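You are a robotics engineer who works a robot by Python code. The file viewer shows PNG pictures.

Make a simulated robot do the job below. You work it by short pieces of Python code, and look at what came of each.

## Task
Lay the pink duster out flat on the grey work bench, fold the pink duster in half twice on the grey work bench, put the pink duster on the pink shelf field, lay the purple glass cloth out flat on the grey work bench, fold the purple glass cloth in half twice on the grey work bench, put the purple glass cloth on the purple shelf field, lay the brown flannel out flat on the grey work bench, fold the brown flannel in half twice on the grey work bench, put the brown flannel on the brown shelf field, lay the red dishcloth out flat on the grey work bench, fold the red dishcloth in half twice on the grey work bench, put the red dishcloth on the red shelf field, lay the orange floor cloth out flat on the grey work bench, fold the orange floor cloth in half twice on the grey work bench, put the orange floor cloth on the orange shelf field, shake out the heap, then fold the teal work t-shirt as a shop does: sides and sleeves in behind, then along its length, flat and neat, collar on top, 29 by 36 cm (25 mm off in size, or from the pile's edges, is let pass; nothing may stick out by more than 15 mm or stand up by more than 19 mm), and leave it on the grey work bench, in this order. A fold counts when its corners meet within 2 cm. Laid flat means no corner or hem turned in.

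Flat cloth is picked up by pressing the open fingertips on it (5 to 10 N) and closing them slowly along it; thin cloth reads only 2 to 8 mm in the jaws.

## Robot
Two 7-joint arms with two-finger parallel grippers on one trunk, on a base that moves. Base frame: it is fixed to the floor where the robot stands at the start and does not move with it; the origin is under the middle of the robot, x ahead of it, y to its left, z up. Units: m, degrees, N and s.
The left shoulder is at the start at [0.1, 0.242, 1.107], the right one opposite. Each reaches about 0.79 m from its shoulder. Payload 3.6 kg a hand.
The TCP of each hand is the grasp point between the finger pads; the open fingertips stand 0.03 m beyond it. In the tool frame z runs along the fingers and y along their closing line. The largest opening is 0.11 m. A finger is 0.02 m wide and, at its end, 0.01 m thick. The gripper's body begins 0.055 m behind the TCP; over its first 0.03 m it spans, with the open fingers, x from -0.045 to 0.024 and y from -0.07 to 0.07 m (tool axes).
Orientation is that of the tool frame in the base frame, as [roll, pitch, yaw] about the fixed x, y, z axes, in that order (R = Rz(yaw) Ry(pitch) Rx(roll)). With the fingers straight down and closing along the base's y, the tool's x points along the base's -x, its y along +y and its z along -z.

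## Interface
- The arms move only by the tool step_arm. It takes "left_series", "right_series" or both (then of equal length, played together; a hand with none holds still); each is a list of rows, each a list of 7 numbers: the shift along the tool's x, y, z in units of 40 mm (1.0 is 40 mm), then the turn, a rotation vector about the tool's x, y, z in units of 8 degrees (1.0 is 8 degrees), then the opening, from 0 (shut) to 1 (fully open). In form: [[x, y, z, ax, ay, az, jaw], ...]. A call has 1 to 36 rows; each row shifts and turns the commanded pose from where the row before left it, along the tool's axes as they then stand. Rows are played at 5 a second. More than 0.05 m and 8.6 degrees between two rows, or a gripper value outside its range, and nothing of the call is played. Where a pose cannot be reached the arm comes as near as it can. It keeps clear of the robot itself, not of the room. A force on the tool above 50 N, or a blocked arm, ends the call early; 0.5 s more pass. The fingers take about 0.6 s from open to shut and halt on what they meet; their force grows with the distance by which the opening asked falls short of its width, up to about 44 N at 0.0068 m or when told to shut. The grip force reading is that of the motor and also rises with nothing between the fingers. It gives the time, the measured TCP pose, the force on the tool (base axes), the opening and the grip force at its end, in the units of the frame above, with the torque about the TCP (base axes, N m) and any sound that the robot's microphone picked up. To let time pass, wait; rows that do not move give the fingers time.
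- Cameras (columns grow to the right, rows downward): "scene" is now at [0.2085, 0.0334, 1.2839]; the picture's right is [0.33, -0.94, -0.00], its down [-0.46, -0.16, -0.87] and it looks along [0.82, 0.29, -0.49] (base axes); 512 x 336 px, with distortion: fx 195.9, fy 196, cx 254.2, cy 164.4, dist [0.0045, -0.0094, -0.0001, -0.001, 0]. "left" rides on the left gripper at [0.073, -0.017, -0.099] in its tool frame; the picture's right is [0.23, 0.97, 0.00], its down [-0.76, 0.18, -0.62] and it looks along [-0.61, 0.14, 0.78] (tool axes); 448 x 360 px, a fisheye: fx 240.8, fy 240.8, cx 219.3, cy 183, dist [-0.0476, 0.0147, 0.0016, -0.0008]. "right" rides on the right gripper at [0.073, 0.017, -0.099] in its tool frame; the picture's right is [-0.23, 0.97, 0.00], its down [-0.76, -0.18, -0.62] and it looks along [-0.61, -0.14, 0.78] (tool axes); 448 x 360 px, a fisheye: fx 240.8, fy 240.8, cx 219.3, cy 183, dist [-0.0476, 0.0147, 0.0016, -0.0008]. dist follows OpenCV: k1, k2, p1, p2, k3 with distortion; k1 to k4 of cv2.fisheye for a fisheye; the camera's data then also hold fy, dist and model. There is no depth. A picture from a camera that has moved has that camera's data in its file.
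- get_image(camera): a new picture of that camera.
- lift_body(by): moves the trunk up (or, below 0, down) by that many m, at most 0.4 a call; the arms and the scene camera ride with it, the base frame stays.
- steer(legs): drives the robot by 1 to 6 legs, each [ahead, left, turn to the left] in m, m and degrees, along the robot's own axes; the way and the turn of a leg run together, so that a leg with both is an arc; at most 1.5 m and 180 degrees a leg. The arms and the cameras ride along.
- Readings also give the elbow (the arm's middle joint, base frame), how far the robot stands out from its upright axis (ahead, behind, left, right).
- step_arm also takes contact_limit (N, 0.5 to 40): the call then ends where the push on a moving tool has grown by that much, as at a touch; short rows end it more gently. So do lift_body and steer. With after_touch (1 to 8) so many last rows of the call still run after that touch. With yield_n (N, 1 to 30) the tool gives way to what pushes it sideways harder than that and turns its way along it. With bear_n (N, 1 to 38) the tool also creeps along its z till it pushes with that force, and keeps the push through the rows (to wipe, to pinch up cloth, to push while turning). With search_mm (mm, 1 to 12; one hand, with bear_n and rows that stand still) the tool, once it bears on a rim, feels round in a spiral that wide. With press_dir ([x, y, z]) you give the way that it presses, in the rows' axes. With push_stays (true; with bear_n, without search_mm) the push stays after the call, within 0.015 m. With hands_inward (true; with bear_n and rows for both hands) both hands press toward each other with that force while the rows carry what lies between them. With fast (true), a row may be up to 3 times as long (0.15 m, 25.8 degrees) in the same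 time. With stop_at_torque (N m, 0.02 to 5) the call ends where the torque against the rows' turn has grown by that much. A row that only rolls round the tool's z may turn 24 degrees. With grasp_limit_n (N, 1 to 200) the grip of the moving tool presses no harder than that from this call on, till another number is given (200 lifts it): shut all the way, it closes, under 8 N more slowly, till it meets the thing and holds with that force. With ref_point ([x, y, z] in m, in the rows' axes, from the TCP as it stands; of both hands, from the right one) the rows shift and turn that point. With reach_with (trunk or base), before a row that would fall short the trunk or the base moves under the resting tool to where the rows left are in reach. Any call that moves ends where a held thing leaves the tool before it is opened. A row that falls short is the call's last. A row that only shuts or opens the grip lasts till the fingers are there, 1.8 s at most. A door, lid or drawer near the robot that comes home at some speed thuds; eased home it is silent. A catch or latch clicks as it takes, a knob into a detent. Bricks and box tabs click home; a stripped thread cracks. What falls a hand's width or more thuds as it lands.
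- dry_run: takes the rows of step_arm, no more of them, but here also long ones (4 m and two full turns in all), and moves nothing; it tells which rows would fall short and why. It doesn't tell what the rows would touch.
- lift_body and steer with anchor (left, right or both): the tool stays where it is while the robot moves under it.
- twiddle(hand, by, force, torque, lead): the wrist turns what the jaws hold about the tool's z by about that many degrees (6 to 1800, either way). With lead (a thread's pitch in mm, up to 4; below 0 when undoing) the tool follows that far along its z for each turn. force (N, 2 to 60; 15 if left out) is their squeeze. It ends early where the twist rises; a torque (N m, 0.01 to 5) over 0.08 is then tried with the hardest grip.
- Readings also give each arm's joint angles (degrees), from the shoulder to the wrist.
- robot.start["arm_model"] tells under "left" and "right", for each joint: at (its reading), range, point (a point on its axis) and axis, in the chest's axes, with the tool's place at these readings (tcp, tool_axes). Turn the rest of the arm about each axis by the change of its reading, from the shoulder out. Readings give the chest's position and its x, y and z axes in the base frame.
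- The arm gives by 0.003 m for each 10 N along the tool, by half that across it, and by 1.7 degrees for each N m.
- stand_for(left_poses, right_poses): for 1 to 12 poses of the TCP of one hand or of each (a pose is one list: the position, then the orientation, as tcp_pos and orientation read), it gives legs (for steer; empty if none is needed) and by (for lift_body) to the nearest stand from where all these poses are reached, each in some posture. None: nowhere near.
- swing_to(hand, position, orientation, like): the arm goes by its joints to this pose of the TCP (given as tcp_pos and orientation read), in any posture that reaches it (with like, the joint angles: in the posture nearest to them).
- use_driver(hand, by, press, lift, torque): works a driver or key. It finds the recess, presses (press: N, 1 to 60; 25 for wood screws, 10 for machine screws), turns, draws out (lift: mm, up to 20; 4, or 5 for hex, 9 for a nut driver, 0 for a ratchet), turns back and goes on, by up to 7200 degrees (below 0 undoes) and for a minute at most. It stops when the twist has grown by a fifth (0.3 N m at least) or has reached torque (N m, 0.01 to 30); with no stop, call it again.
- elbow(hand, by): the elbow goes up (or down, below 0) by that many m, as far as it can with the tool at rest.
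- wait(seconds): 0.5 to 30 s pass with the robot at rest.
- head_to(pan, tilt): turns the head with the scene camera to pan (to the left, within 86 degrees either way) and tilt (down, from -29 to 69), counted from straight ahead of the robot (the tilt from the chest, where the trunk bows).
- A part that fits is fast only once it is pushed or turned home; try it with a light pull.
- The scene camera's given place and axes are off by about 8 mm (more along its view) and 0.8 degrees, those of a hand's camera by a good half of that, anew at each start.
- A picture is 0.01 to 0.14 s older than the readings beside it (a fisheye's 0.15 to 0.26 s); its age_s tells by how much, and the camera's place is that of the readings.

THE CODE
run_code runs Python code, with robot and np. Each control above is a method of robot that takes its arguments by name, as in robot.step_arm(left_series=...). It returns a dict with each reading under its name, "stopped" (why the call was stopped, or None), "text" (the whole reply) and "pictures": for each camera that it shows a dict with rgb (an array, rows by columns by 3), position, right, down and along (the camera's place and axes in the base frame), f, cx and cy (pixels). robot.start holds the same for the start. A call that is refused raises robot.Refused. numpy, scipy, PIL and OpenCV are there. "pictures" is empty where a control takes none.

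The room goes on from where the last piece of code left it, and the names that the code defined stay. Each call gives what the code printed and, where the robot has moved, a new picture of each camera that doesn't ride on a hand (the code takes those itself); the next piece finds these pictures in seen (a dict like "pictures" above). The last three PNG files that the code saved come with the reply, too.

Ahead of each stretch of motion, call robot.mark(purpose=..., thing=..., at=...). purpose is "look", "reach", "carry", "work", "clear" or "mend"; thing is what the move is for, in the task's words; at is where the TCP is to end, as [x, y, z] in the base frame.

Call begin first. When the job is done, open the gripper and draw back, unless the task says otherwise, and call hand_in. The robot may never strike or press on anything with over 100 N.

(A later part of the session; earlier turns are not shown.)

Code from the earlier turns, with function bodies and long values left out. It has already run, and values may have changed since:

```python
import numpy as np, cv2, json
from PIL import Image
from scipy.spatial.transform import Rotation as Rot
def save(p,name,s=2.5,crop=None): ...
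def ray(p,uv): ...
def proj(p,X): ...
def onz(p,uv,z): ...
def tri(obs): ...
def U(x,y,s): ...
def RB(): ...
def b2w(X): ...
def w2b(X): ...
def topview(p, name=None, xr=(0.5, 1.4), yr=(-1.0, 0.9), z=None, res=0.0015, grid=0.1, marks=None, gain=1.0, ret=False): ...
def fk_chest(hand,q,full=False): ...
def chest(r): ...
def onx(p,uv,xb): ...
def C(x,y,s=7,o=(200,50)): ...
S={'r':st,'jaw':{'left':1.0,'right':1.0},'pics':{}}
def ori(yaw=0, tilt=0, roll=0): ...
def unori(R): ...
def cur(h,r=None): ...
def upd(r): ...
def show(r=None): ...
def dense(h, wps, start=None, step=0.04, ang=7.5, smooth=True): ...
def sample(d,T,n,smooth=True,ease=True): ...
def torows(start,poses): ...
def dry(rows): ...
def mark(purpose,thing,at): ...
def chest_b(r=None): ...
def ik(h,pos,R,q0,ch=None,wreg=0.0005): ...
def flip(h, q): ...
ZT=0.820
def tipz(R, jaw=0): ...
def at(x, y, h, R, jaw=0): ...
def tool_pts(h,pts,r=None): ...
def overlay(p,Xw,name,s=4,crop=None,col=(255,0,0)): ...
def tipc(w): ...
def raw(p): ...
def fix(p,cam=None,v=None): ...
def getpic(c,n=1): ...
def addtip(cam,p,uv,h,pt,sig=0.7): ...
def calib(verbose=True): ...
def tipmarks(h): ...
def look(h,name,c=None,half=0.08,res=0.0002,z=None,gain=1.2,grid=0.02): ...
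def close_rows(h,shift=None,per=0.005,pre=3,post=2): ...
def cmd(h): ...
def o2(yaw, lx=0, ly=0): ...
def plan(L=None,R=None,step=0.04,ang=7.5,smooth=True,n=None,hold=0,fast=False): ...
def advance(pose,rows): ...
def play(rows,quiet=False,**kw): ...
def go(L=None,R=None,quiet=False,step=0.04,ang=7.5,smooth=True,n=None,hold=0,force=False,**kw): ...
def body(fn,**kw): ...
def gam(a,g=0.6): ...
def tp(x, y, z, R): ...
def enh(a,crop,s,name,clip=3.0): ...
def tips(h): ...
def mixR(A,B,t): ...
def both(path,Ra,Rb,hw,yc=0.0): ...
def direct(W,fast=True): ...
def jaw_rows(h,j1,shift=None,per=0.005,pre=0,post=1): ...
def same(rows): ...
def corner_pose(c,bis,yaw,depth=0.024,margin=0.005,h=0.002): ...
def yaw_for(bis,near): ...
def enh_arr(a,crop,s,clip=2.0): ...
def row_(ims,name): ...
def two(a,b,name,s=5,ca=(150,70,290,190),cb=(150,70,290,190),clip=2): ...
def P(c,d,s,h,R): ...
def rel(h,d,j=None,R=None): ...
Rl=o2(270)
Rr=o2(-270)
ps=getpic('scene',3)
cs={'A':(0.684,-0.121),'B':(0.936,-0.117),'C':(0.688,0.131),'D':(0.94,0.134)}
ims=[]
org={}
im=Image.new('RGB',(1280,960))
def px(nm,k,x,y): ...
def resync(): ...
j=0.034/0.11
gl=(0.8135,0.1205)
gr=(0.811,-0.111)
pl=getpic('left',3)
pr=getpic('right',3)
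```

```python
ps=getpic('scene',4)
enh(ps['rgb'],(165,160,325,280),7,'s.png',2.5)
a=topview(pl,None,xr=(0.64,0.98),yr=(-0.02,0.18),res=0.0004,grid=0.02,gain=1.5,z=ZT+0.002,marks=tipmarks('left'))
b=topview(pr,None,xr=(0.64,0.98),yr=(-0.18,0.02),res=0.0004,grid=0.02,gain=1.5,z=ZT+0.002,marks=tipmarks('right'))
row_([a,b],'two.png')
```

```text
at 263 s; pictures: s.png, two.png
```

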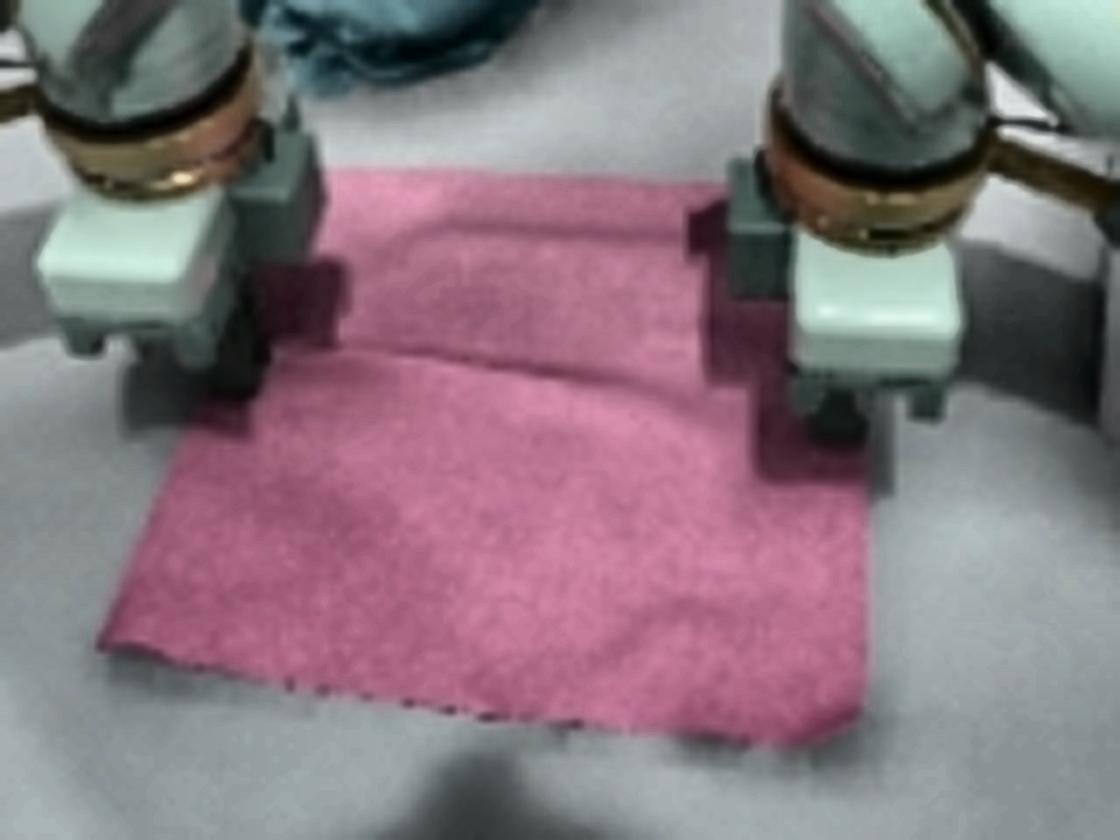

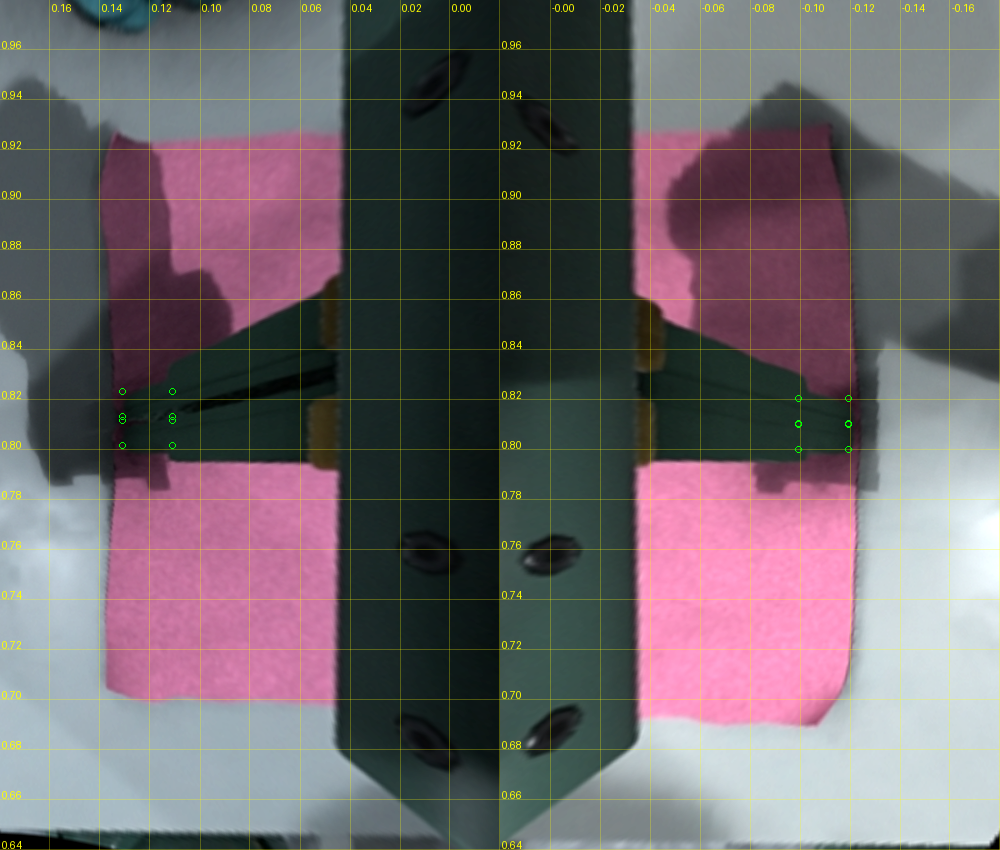

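```python
gr=(0.8105,-0.1005); j=0.036/0.11
mark('mend','pink duster',at(*gr,0.001,Rr))
go(R=[rel('right',[0,0.001,0.012],0.0),(at(*gr,0.016,Rr),Rr,j)],hold=2,quiet=True)
pr=getpic('right',3); ps=getpic('scene',4)
enh(ps['rgb'],(165,160,325,280),6,'s.png',2.5)
topview(pr,'r.png',xr=(0.66,0.96),yr=(-0.16,0.0),res=0.0003,grid=0.02,gain=1.5,z=ZT+0.002,marks=tipmarks('right')); show()
```

```text
t 264.1 stopped: None
  left [0.8127 0.1209 0.8522] [-90.3  -0.2   0.1] F [-2.3  0.9  7.6] w 0.0015 g 43.6 q [87, 40, -80, 102, -139, 112, 114]
  right [ 0.8108 -0.101   0.8621] [90.  -0.2  0.1] F [-0.   0.6  0. ] w 0.0361 g 0.1 q [88, 16, -80, 90, -144, 118, 122]
  base [ 0.299 -0.063] -0.1 chest [ 0.379 -0.064  1.112] bow 12.9 trunk [-0.224, 0.539]
at 264 s; pictures: scene, s.png, r.png
```

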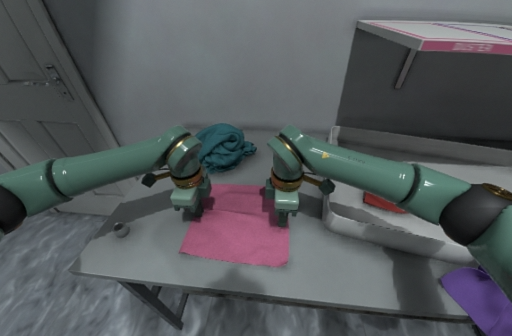

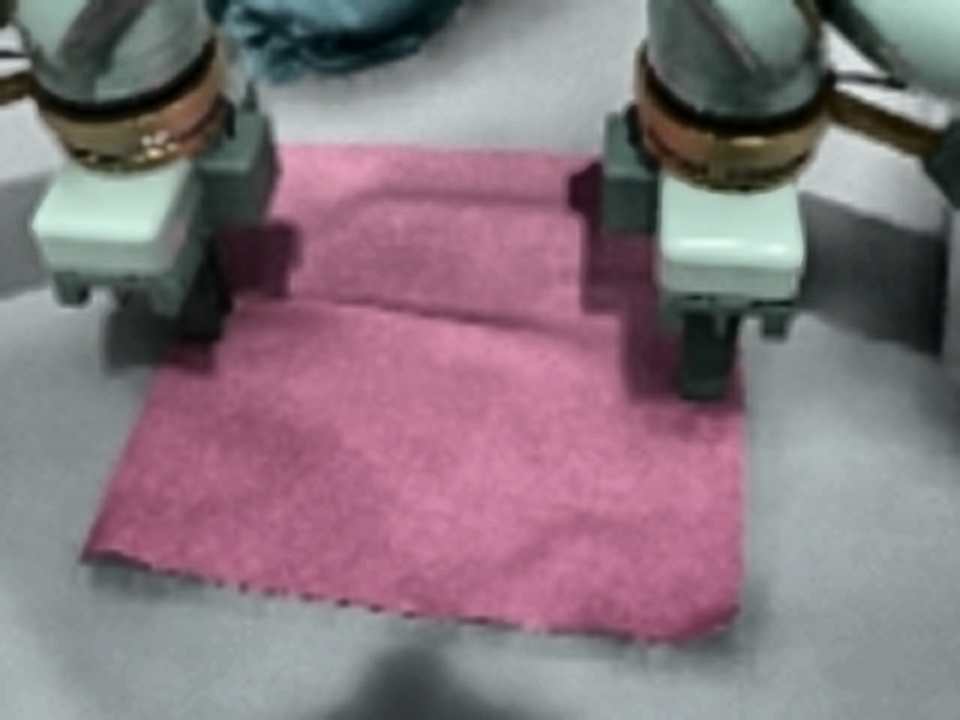

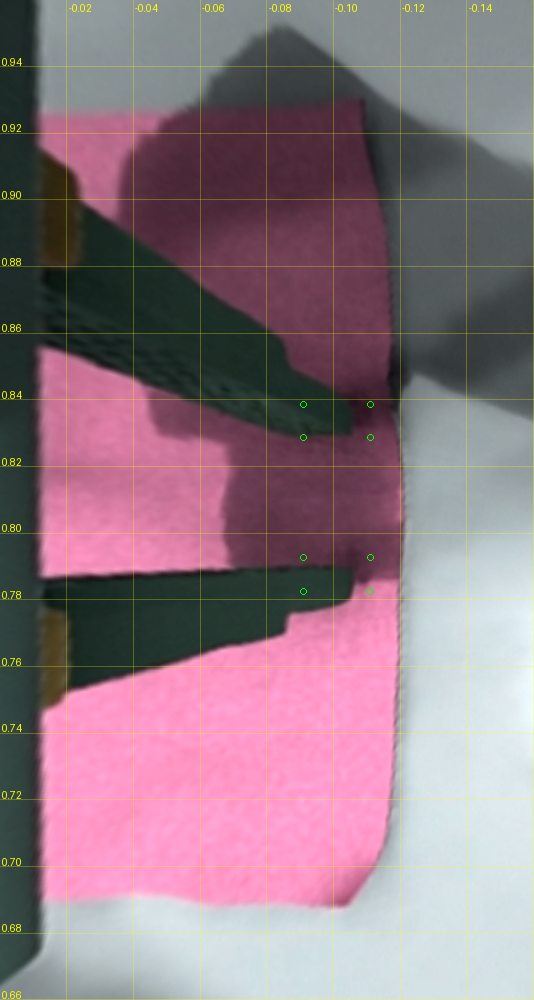

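```python
p,R_=cur('right')
mark('work','pink duster',at(0.809,-0.099,0.001,Rr))
go(R=[rel('right',[0.809-p[0],-0.099-p[1],0.852-p[2]])],quiet=True)
play({'right':close_rows('right',pre=3,post=2)},bear_n=8)
pr=getpic('right',3); ps=getpic('scene',4)
enh(ps['rgb'],(165,160,325,280),6,'s.png',2.5)
topview(pr,'r.png',xr=(0.66,0.96),yr=(-0.16,0.0),res=0.0003,grid=0.02,gain=1.5,z=ZT+0.002,marks=tipmarks('right'))
```

```text
t 268.7 stopped: None
  left [0.8125 0.1211 0.8522] [-90.5  -0.1   0. ] F [-0.  -2.1  6.1] w 0.0015 g 43.9 q [87, 40, -80, 102, -139, 112, 114]
  right [ 0.8084 -0.0997  0.852 ] [90.2 -0.   0. ] F [-2.   3.   5.8] w 0.0022 g 44.1 q [87, 16, -80, 90, -144, 116, 123]
  base [ 0.299 -0.063] -0.1 chest [ 0.379 -0.064  1.112] bow 12.9 trunk [-0.224, 0.539]
at 269 s; pictures: scene, s.png, r.png
```

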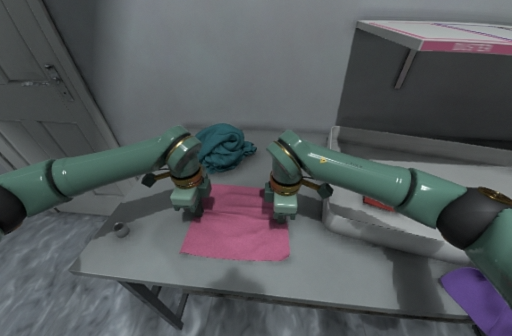

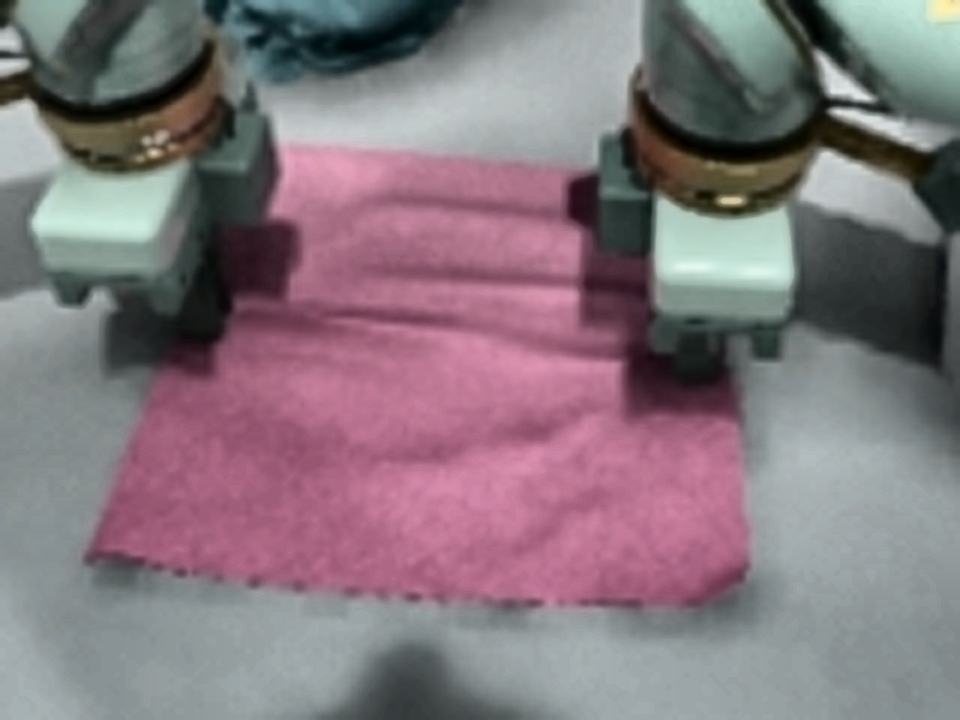

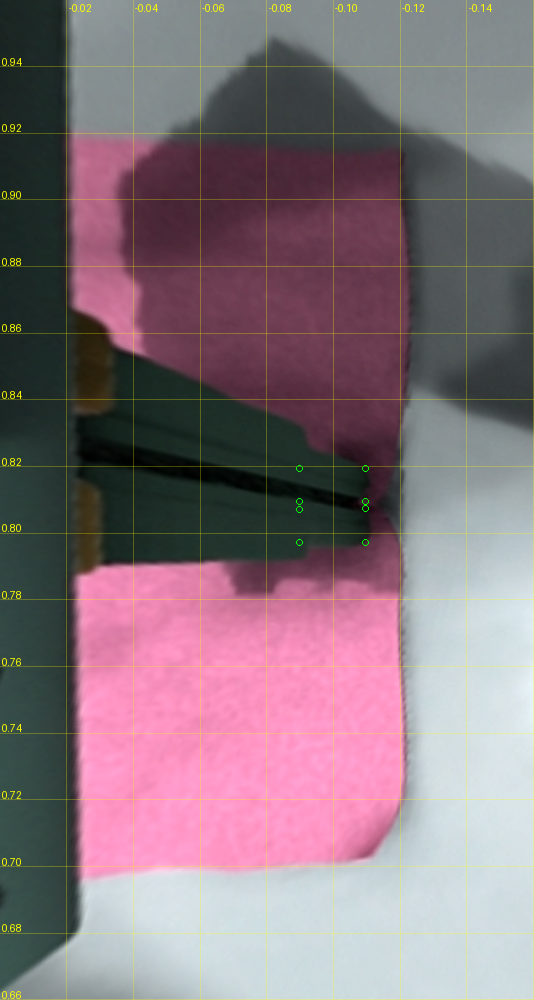

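```python
yl,yr=0.121,-0.0995
def pair(path,yl,yr,Rl,Rr,dxl=0.0):
    L=[];R=[]
    for x,h,lx in path:
        A=Rot.from_rotvec(np.radians([0,-lx,0])).as_matrix()
        L.append((tp(x+dxl,yl,ZT+h,A@Rl),A@Rl,0)); R.append((tp(x,yr,ZT+h,A@Rr),A@Rr,0))
    return dict(L=L,R=R)
mark('work','pink duster',tp(0.70,yl,ZT+0.16,Rl))
go(**pair([(0.81,0.07,0),(0.795,0.13,0),(0.75,0.16,0),(0.70,0.165,0)],yl,yr,Rl,Rr),step=0.03,hold=2)
ps=getpic('scene',4); pl=getpic('left',3); pr=getpic('right',3)
enh(ps['rgb'],(130,140,350,300),5,'s.png',2.0)
two(pl,pr,'two.png',s=3,ca=(90,20,350,240),cb=(90,20,350,240),clip=2)
```

```text
t 271.1 stopped: None
  left [0.7007 0.1209 1.0117] [-89.8   0.1  -0.2] F [ 0.5 -0.4 -0.1] w 0.0015 g 44.0 q [104, 48, -71, 127, -127, 134, 122]
  right [ 0.7026 -0.1012  1.0131] [90.  -0.1  0.1] F [-0.2  1.3  0.1] w 0.0022 g 44.0 q [103, 18, -72, 113, -134, 137, 135]
  base [ 0.299 -0.063] -0.1 chest [ 0.38  -0.064  1.112] bow 12.9 trunk [-0.224, 0.539]
at 273 s; pictures: scene, s.png, two.png
```

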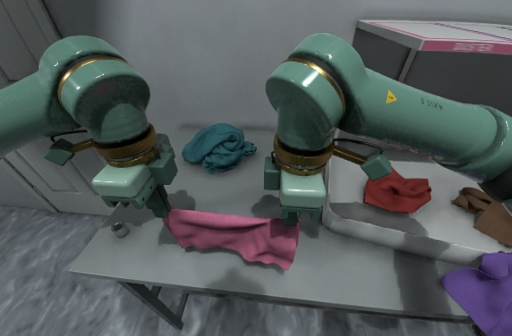

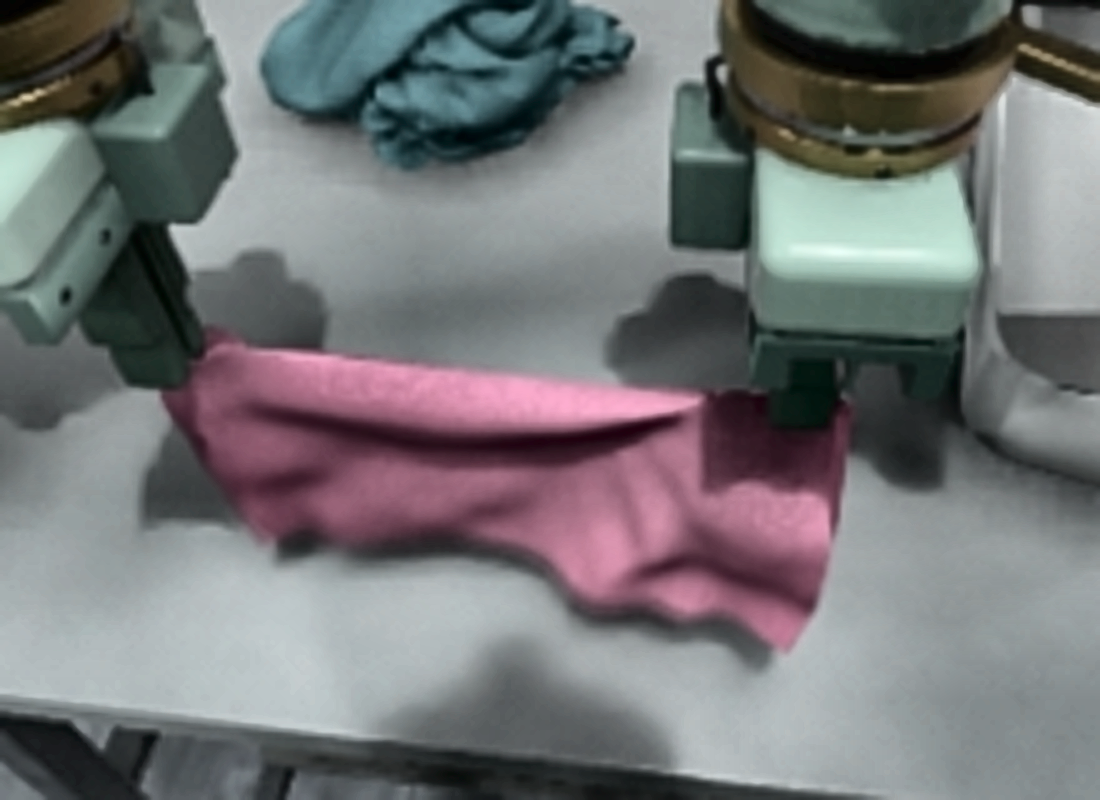

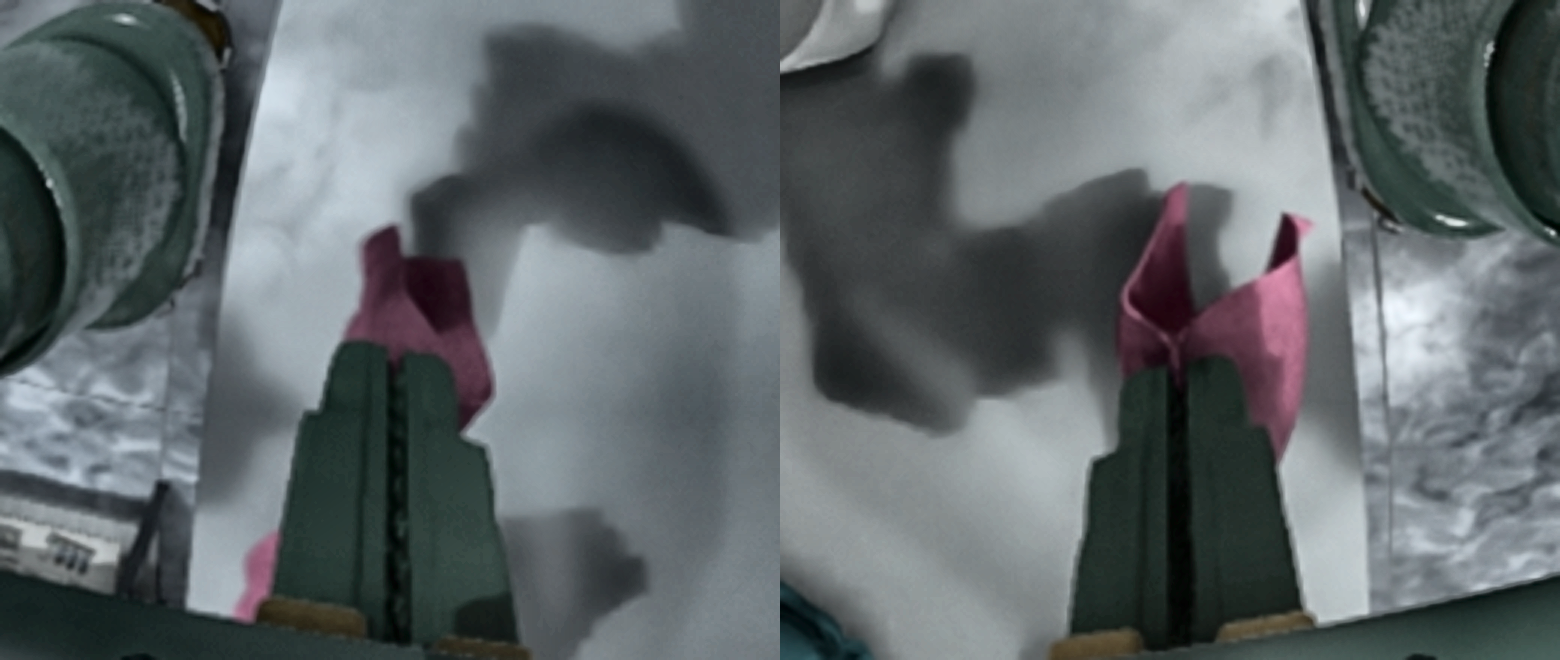

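```python
W=pair([(0.64,0.155,-8),(0.60,0.135,-15),(0.598,0.085,-20)],yl,yr+0.001,Rl,Rr)
go(**W,step=0.03,hold=1)
ps=getpic('scene',4); pl=getpic('left',3); pr=getpic('right',3)
save(ps,'s.png',2.5)
two(pl,pr,'two.png',s=3,ca=(90,20,350,240),cb=(90,20,350,240),clip=2)
```

```text
t 274.3 stopped: None
  left [0.6067 0.1198 0.931 ] [-89.7  -0.  -20.1] F [-0.3 -1.1 -0.6] w 0.0015 g 44.4 q [85, 50, -70, 136, -120, 130, 132]
  right [ 0.6096 -0.0982  0.9281] [90.1 -0.3 19.9] F [-0.4  0.3  0.8] w 0.002 g 43.9 q [82, 17, -70, 121, -132, 136, 145]
  base [ 0.299 -0.063] -0.1 chest [ 0.38  -0.064  1.112] bow 12.9 trunk [-0.224, 0.539]
at 276 s; pictures: scene, s.png, two.png
```

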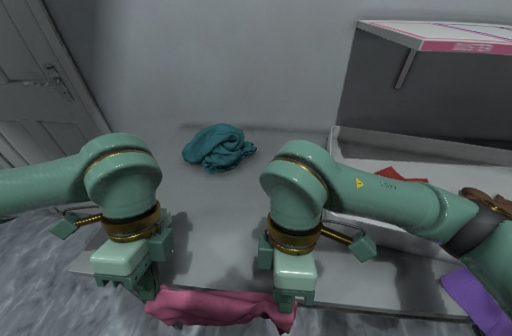

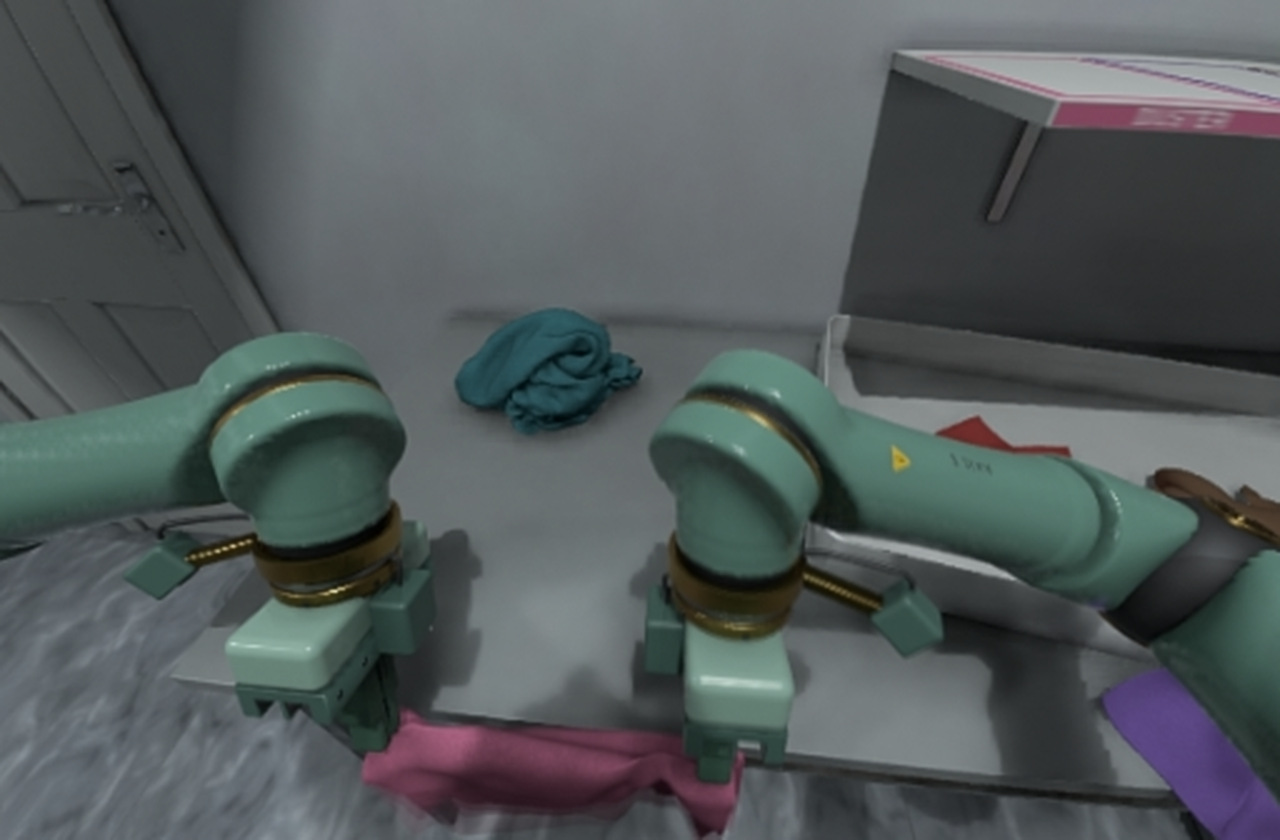

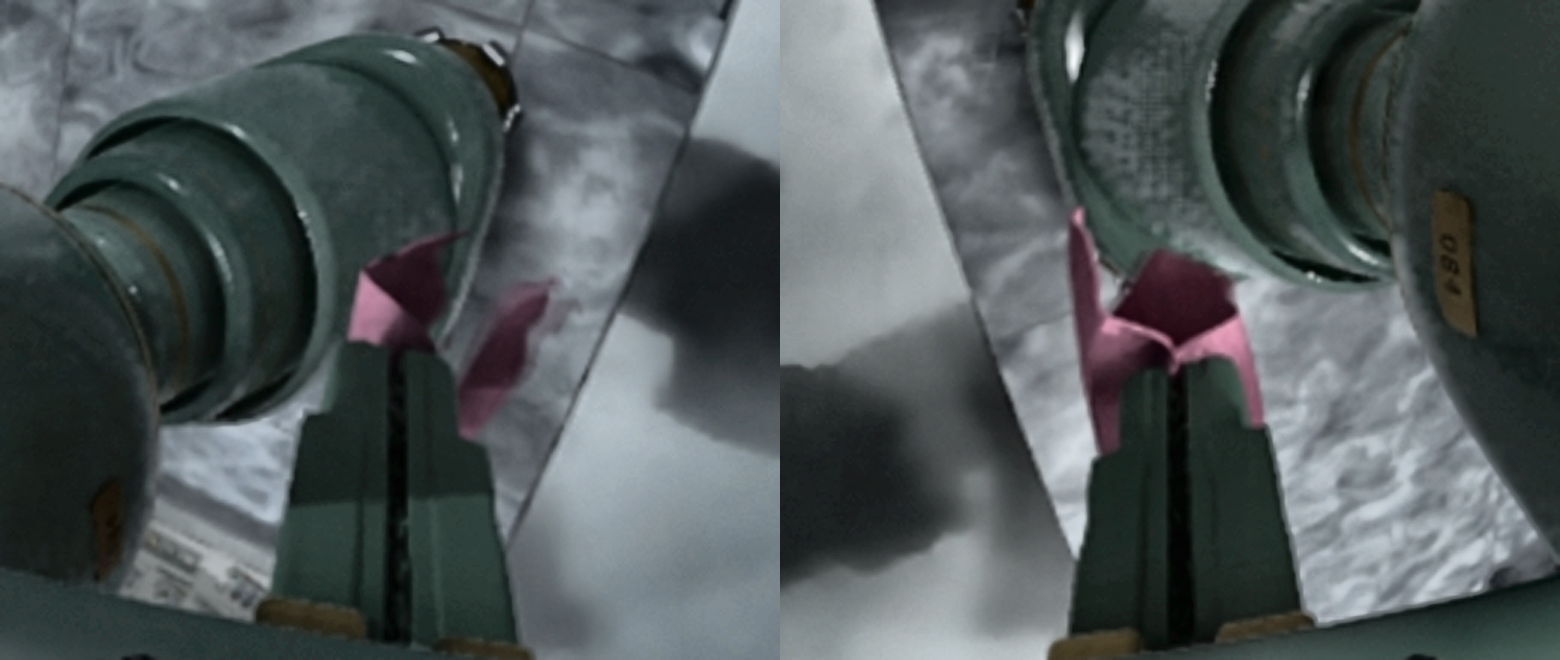

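```python
mark('work','pink duster',tp(0.80,yl,ZT+0.018,Rl))
W=pair([(0.63,0.058,-25),(0.68,0.035,-30),(0.75,0.022,-30),(0.80,0.018,-30)],yl,yr+0.0005,Rl,Rr)
go(**W,step=0.02,hold=1)
ps=getpic('scene',4); pl=getpic('left',3); pr=getpic('right',3)
enh(ps['rgb'],(150,170,330,300),6,'s.png',2.0)
two(pl,pr,'two.png',s=3,ca=(40,20,350,240),cb=(90,20,400,240),clip=2)
```

```text
t 278.9 stopped: None
  left [0.8144 0.1218 0.8604] [-89.8  -0.  -30.2] F [-0.6 -0.   0.8] w 0.0015 g 44.5 q [95, 28, -92, 71, -122, 132, 87]
  right [ 0.8162 -0.1002  0.8621] [90.  -0.2 30.1] F [-0.2  0.6  0.5] w 0.002 g 43.9 q [93, 5, -88, 55, -124, 132, 95]
  base [ 0.299 -0.063] -0.1 chest [ 0.379 -0.064  1.112] bow 12.9 trunk [-0.224, 0.539]
at 279 s; pictures: scene, s.png, two.png
```

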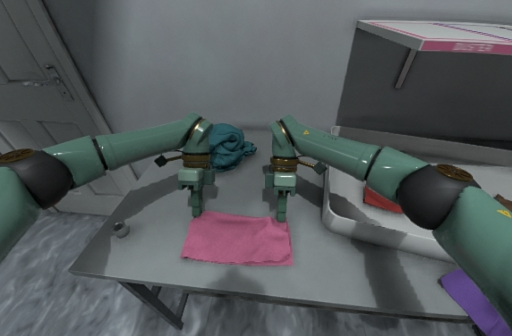

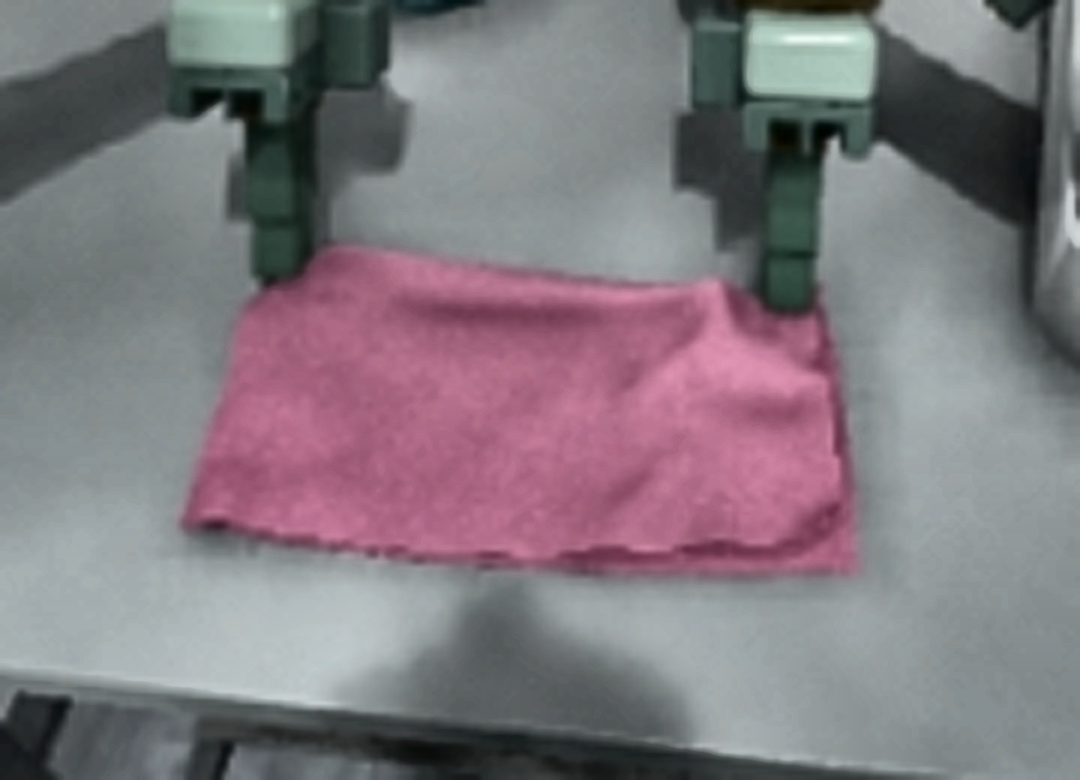

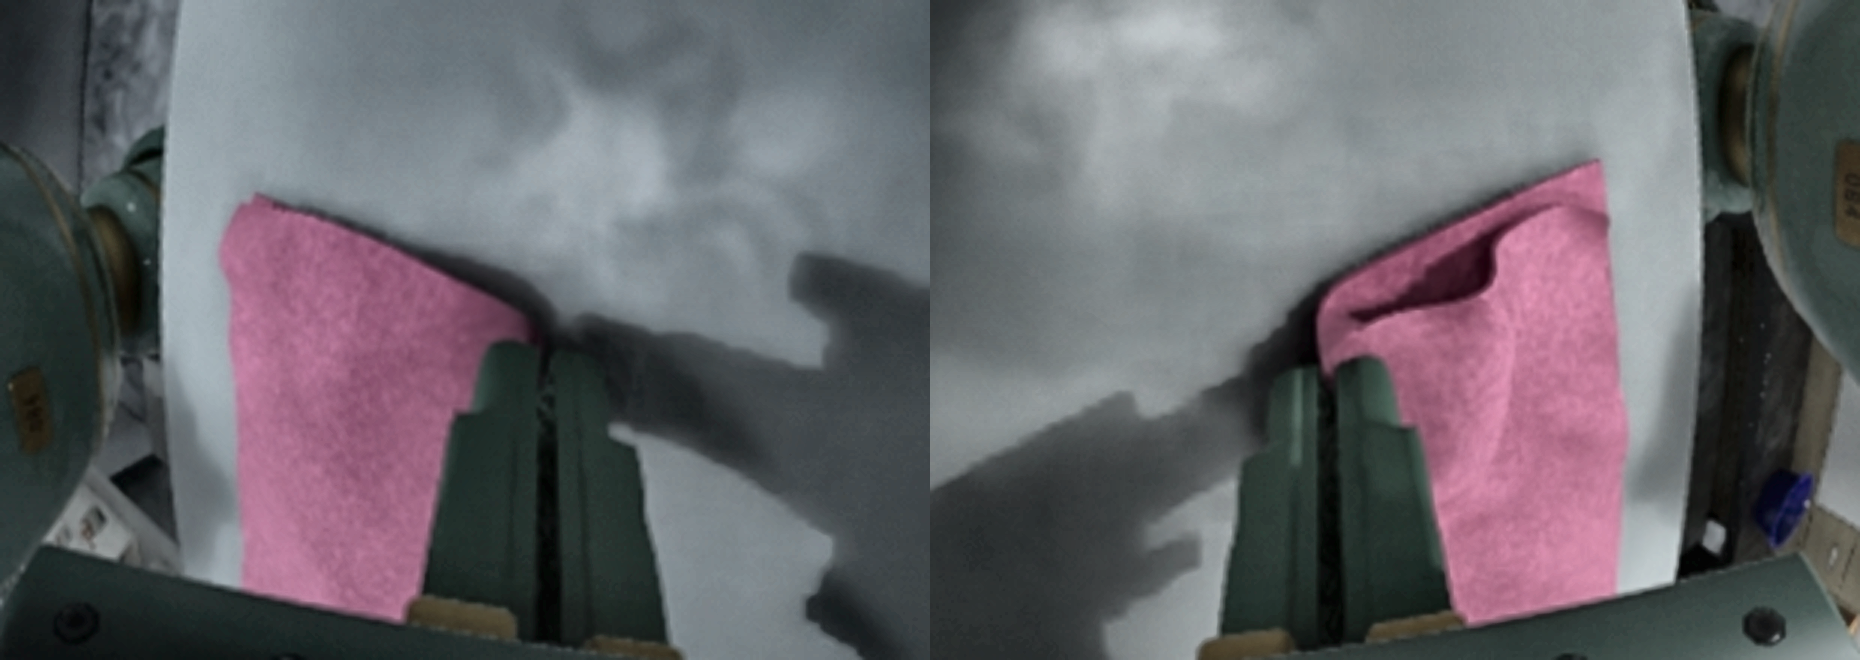

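```python
enh(ps['rgb'],(265,235,305,275),20,'s.png',2.0)
enh(pr['rgb'],(280,60,330,110),16,'r.png',2.0)
enh(pl['rgb'],(100,70,150,120),16,'l.png',2.0)
```

```text
at 279 s; pictures: s.png, r.png, l.png
```

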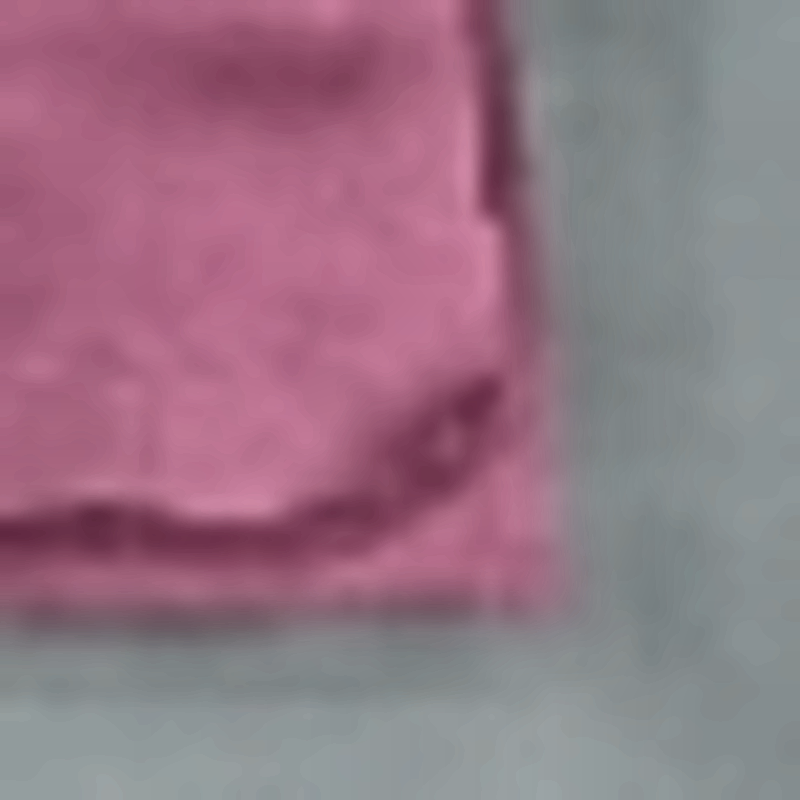

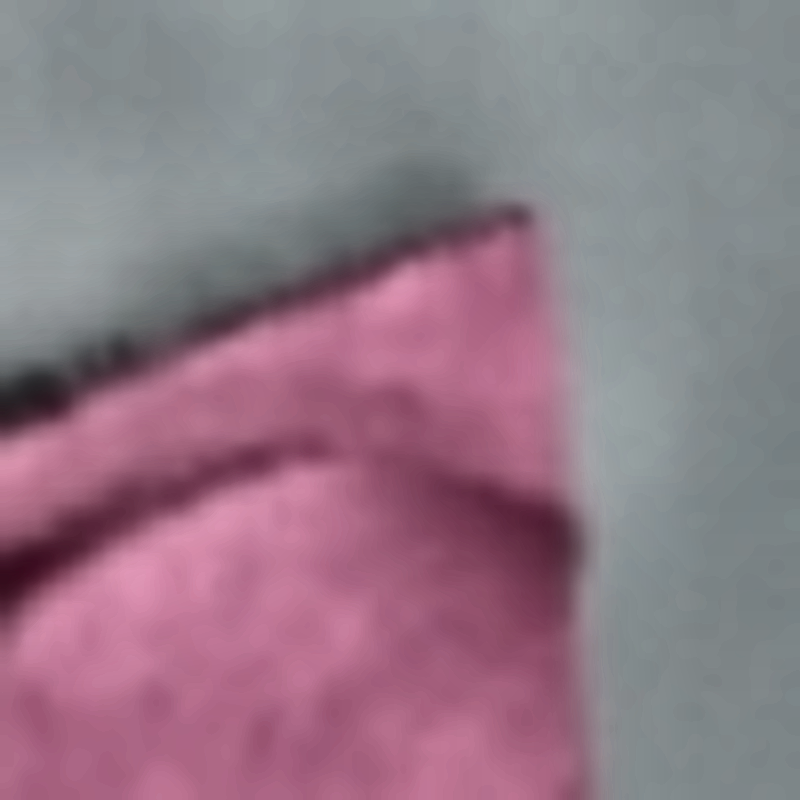

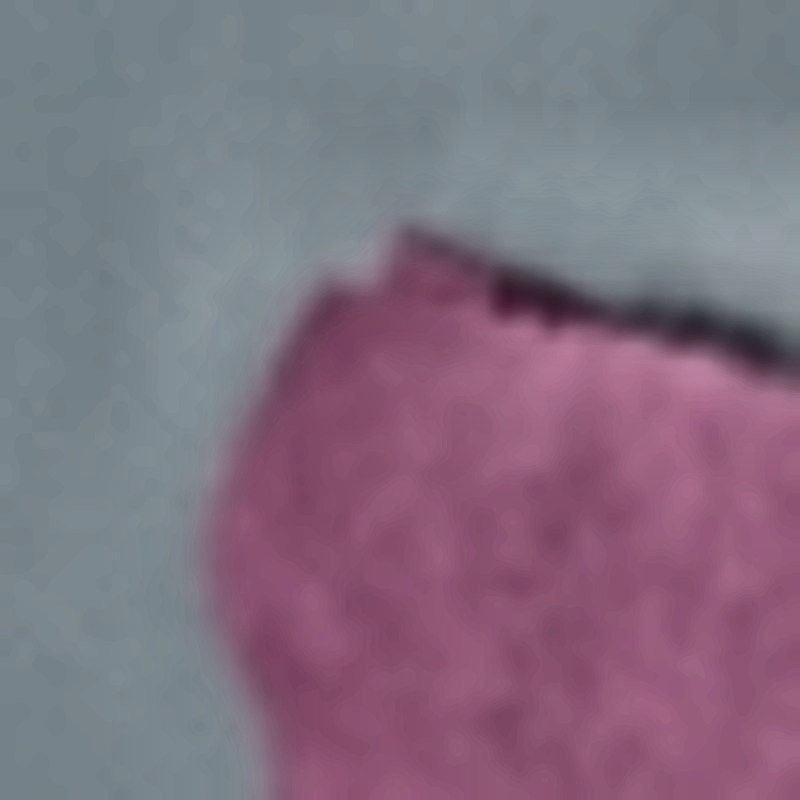

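```python
def Q(x,y,s,o): return (o[0]+(x+0.5)/s-0.5,o[1]+(y+0.5)/s-0.5)
XA,e=tri([(ps,Q(500,385,20,(265,235))),(pr,Q(585,525,16,(280,60)))]); print('A',w2b(XA).round(4),e)
XB,e=tri([(ps,Q(580,612,20,(265,235))),(pr,Q(540,200,16,(280,60)))]); print('B',w2b(XB).round(4),e)
print(np.linalg.norm(XA-XB),np.linalg.norm((XA-XB)[:2]))
print('D',w2b(onz(pl,Q(402,222,16,(100,70)),ZT+0.002)[0]).round(4),'C',w2b(onz(pl,Q(325,272,16,(100,70)),ZT+0.006)[0]).round(4))
```

```text
A [ 0.7126 -0.1157  0.8382] [0.2227311727504271, 0.5834098555346487]
B [ 0.6955 -0.1259  0.8224] [0.06971656574154562, 0.16238019104329732]
0.025459761601888432 0.0199272680753645
D [0.6973 0.131  0.822 ] C [0.696  0.1287 0.826 ]
at 279 s; pictures: none, as the robot has not moved
```

```python
mark('clear','pink duster',tp(0.83,yl,ZT+0.06,Rl))
go(L=[rel('left',[0.002,0,0.001],0.17),rel('left',[0.006,0,0.004],0.17),rel('left',[0.02,0,0.045],0.2)],R=[rel('right',[0.002,0,-0.001],0.17),rel('right',[0.006,0,0.003],0.17),rel('right',[0.012,-0.003,0.045],0.2)],step=0.012,hold=1)
ps=getpic('scene',4); pl=getpic('left',3); pr=getpic('right',3)
enh(ps['rgb'],(150,170,330,300),6,'s.png',2.0)
a=topview(pl,None,xr=(0.66,0.86),yr=(-0.02,0.18),res=0.0003,grid=0.02,gain=1.2,z=ZT+0.003,marks=tipmarks('left'))
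b=topview(pr,None,xr=(0.66,0.86),yr=(-0.18,0.02),res=0.0003,grid=0.02,gain=1.2,z=ZT+0.003,marks=tipmarks('right'))
row_([a,b],'two.png')
```

```text
t 280.7 stopped: None
  left [0.8351 0.1201 0.9051] [-89.6   0.1 -30.3] F [ 0.5 -1.1  0.1] w 0.0223 g 0.1 q [101, 26, -95, 66, -121, 137, 81]
  right [ 0.8299 -0.1028  0.9065] [90.  -0.2 30.1] F [ 1.4 -0.2  0.1] w 0.0217 g 0.2 q [99, 3, -90, 51, -122, 137, 89]
  base [ 0.299 -0.063] -0.1 chest [ 0.38  -0.064  1.112] bow 12.9 trunk [-0.224, 0.539]
at 281 s; pictures: scene, s.png, two.png
```

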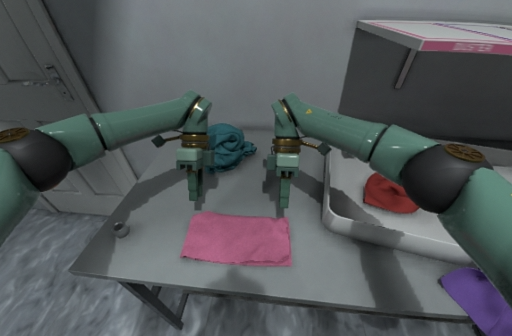

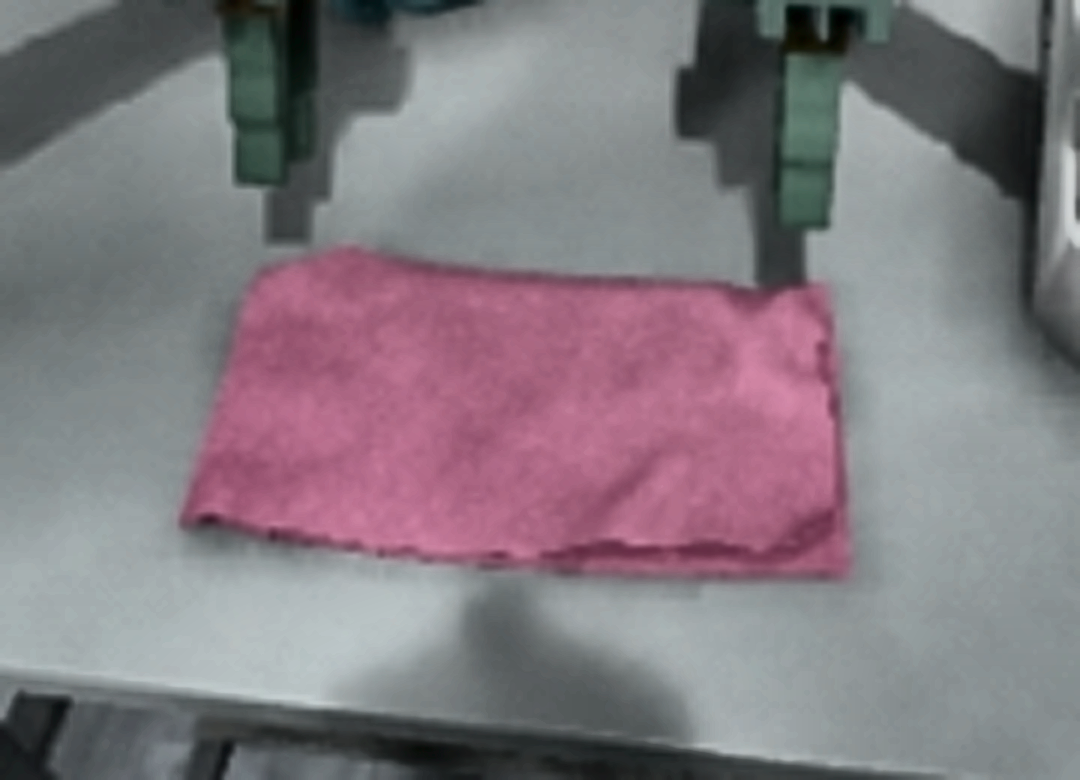

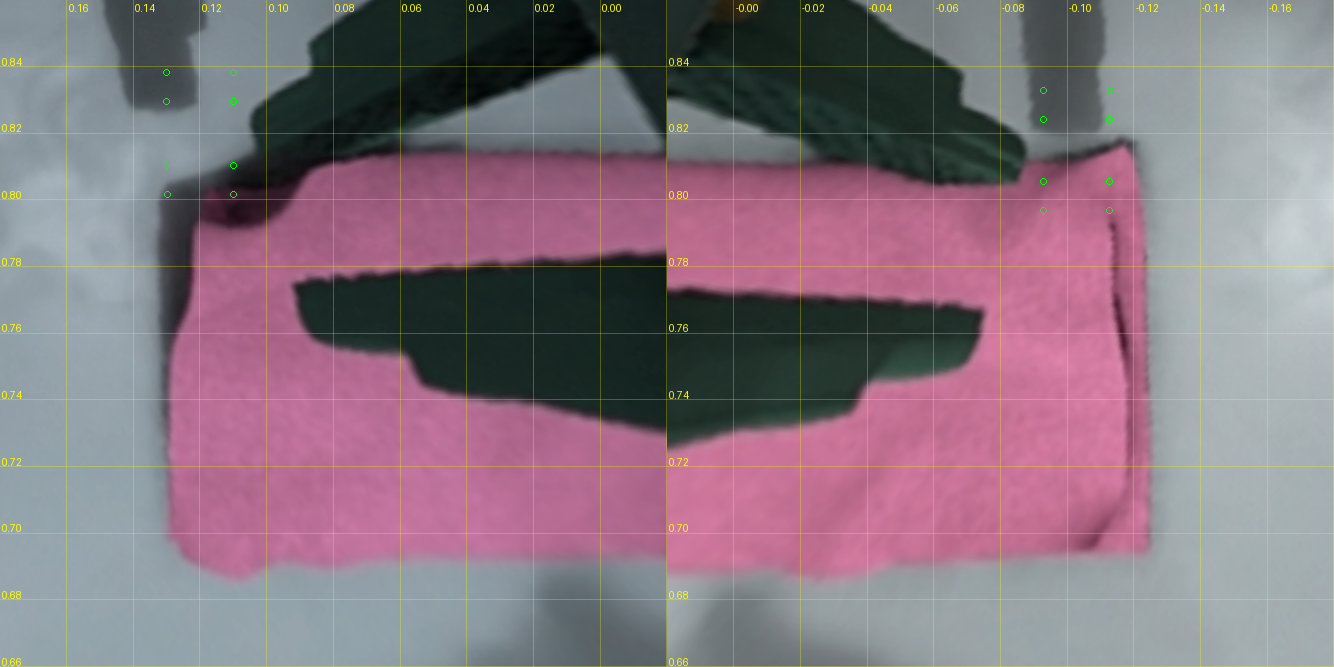

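```python
ym=0.0045; j=0.038/0.11
Rf=o2(180,-6,0); Rn=o2(-180,6,0)
gf=(0.796,ym); gn=(0.713,ym)
mark('reach','pink duster',at(*gf,0.003,Rf))
Lw=[(at(0.81,0.06,0.05,o2(215,-12,0)),o2(215,-12,0),j),(at(*gf,0.03,Rf,j),Rf,j)]
Rh=o2(-180,15,20)
Rw=[(at(0.76,-0.11,0.06,o2(-225,0,10)),o2(-225,0,10),j),(at(0.69,-0.11,0.05,Rh,j),Rh,j)]
go(L=Lw,R=Rw,hold=1)
pl=look('left','l.png',c=(0.76,0.0),half=0.14,res=0.0003,z=ZT+0.004)
ps=getpic('scene',3); save(ps,'s.png',2.5)
```

```text
t 284.2 stopped: None
  left [0.8016 0.0048 0.8771] [-179.7    6.2   -0.4] F [-0.3 -0.1  0.9] w 0.0375 g 0.0 q [99, 22, -92, 92, -123, 108, 36]
  right [ 0.6838 -0.1203  0.9061] [177.3 -14.6 -20.3] F [ 0.6 -0.   0.1] w 0.0379 g 0.1 q [89, 37, -83, 139, -146, 96, 71]
  base [ 0.299 -0.063] -0.1 chest [ 0.379 -0.065  1.11 ] bow 13.0 trunk [-0.224, 0.539]
at 284 s; pictures: scene, l.png, s.png
```

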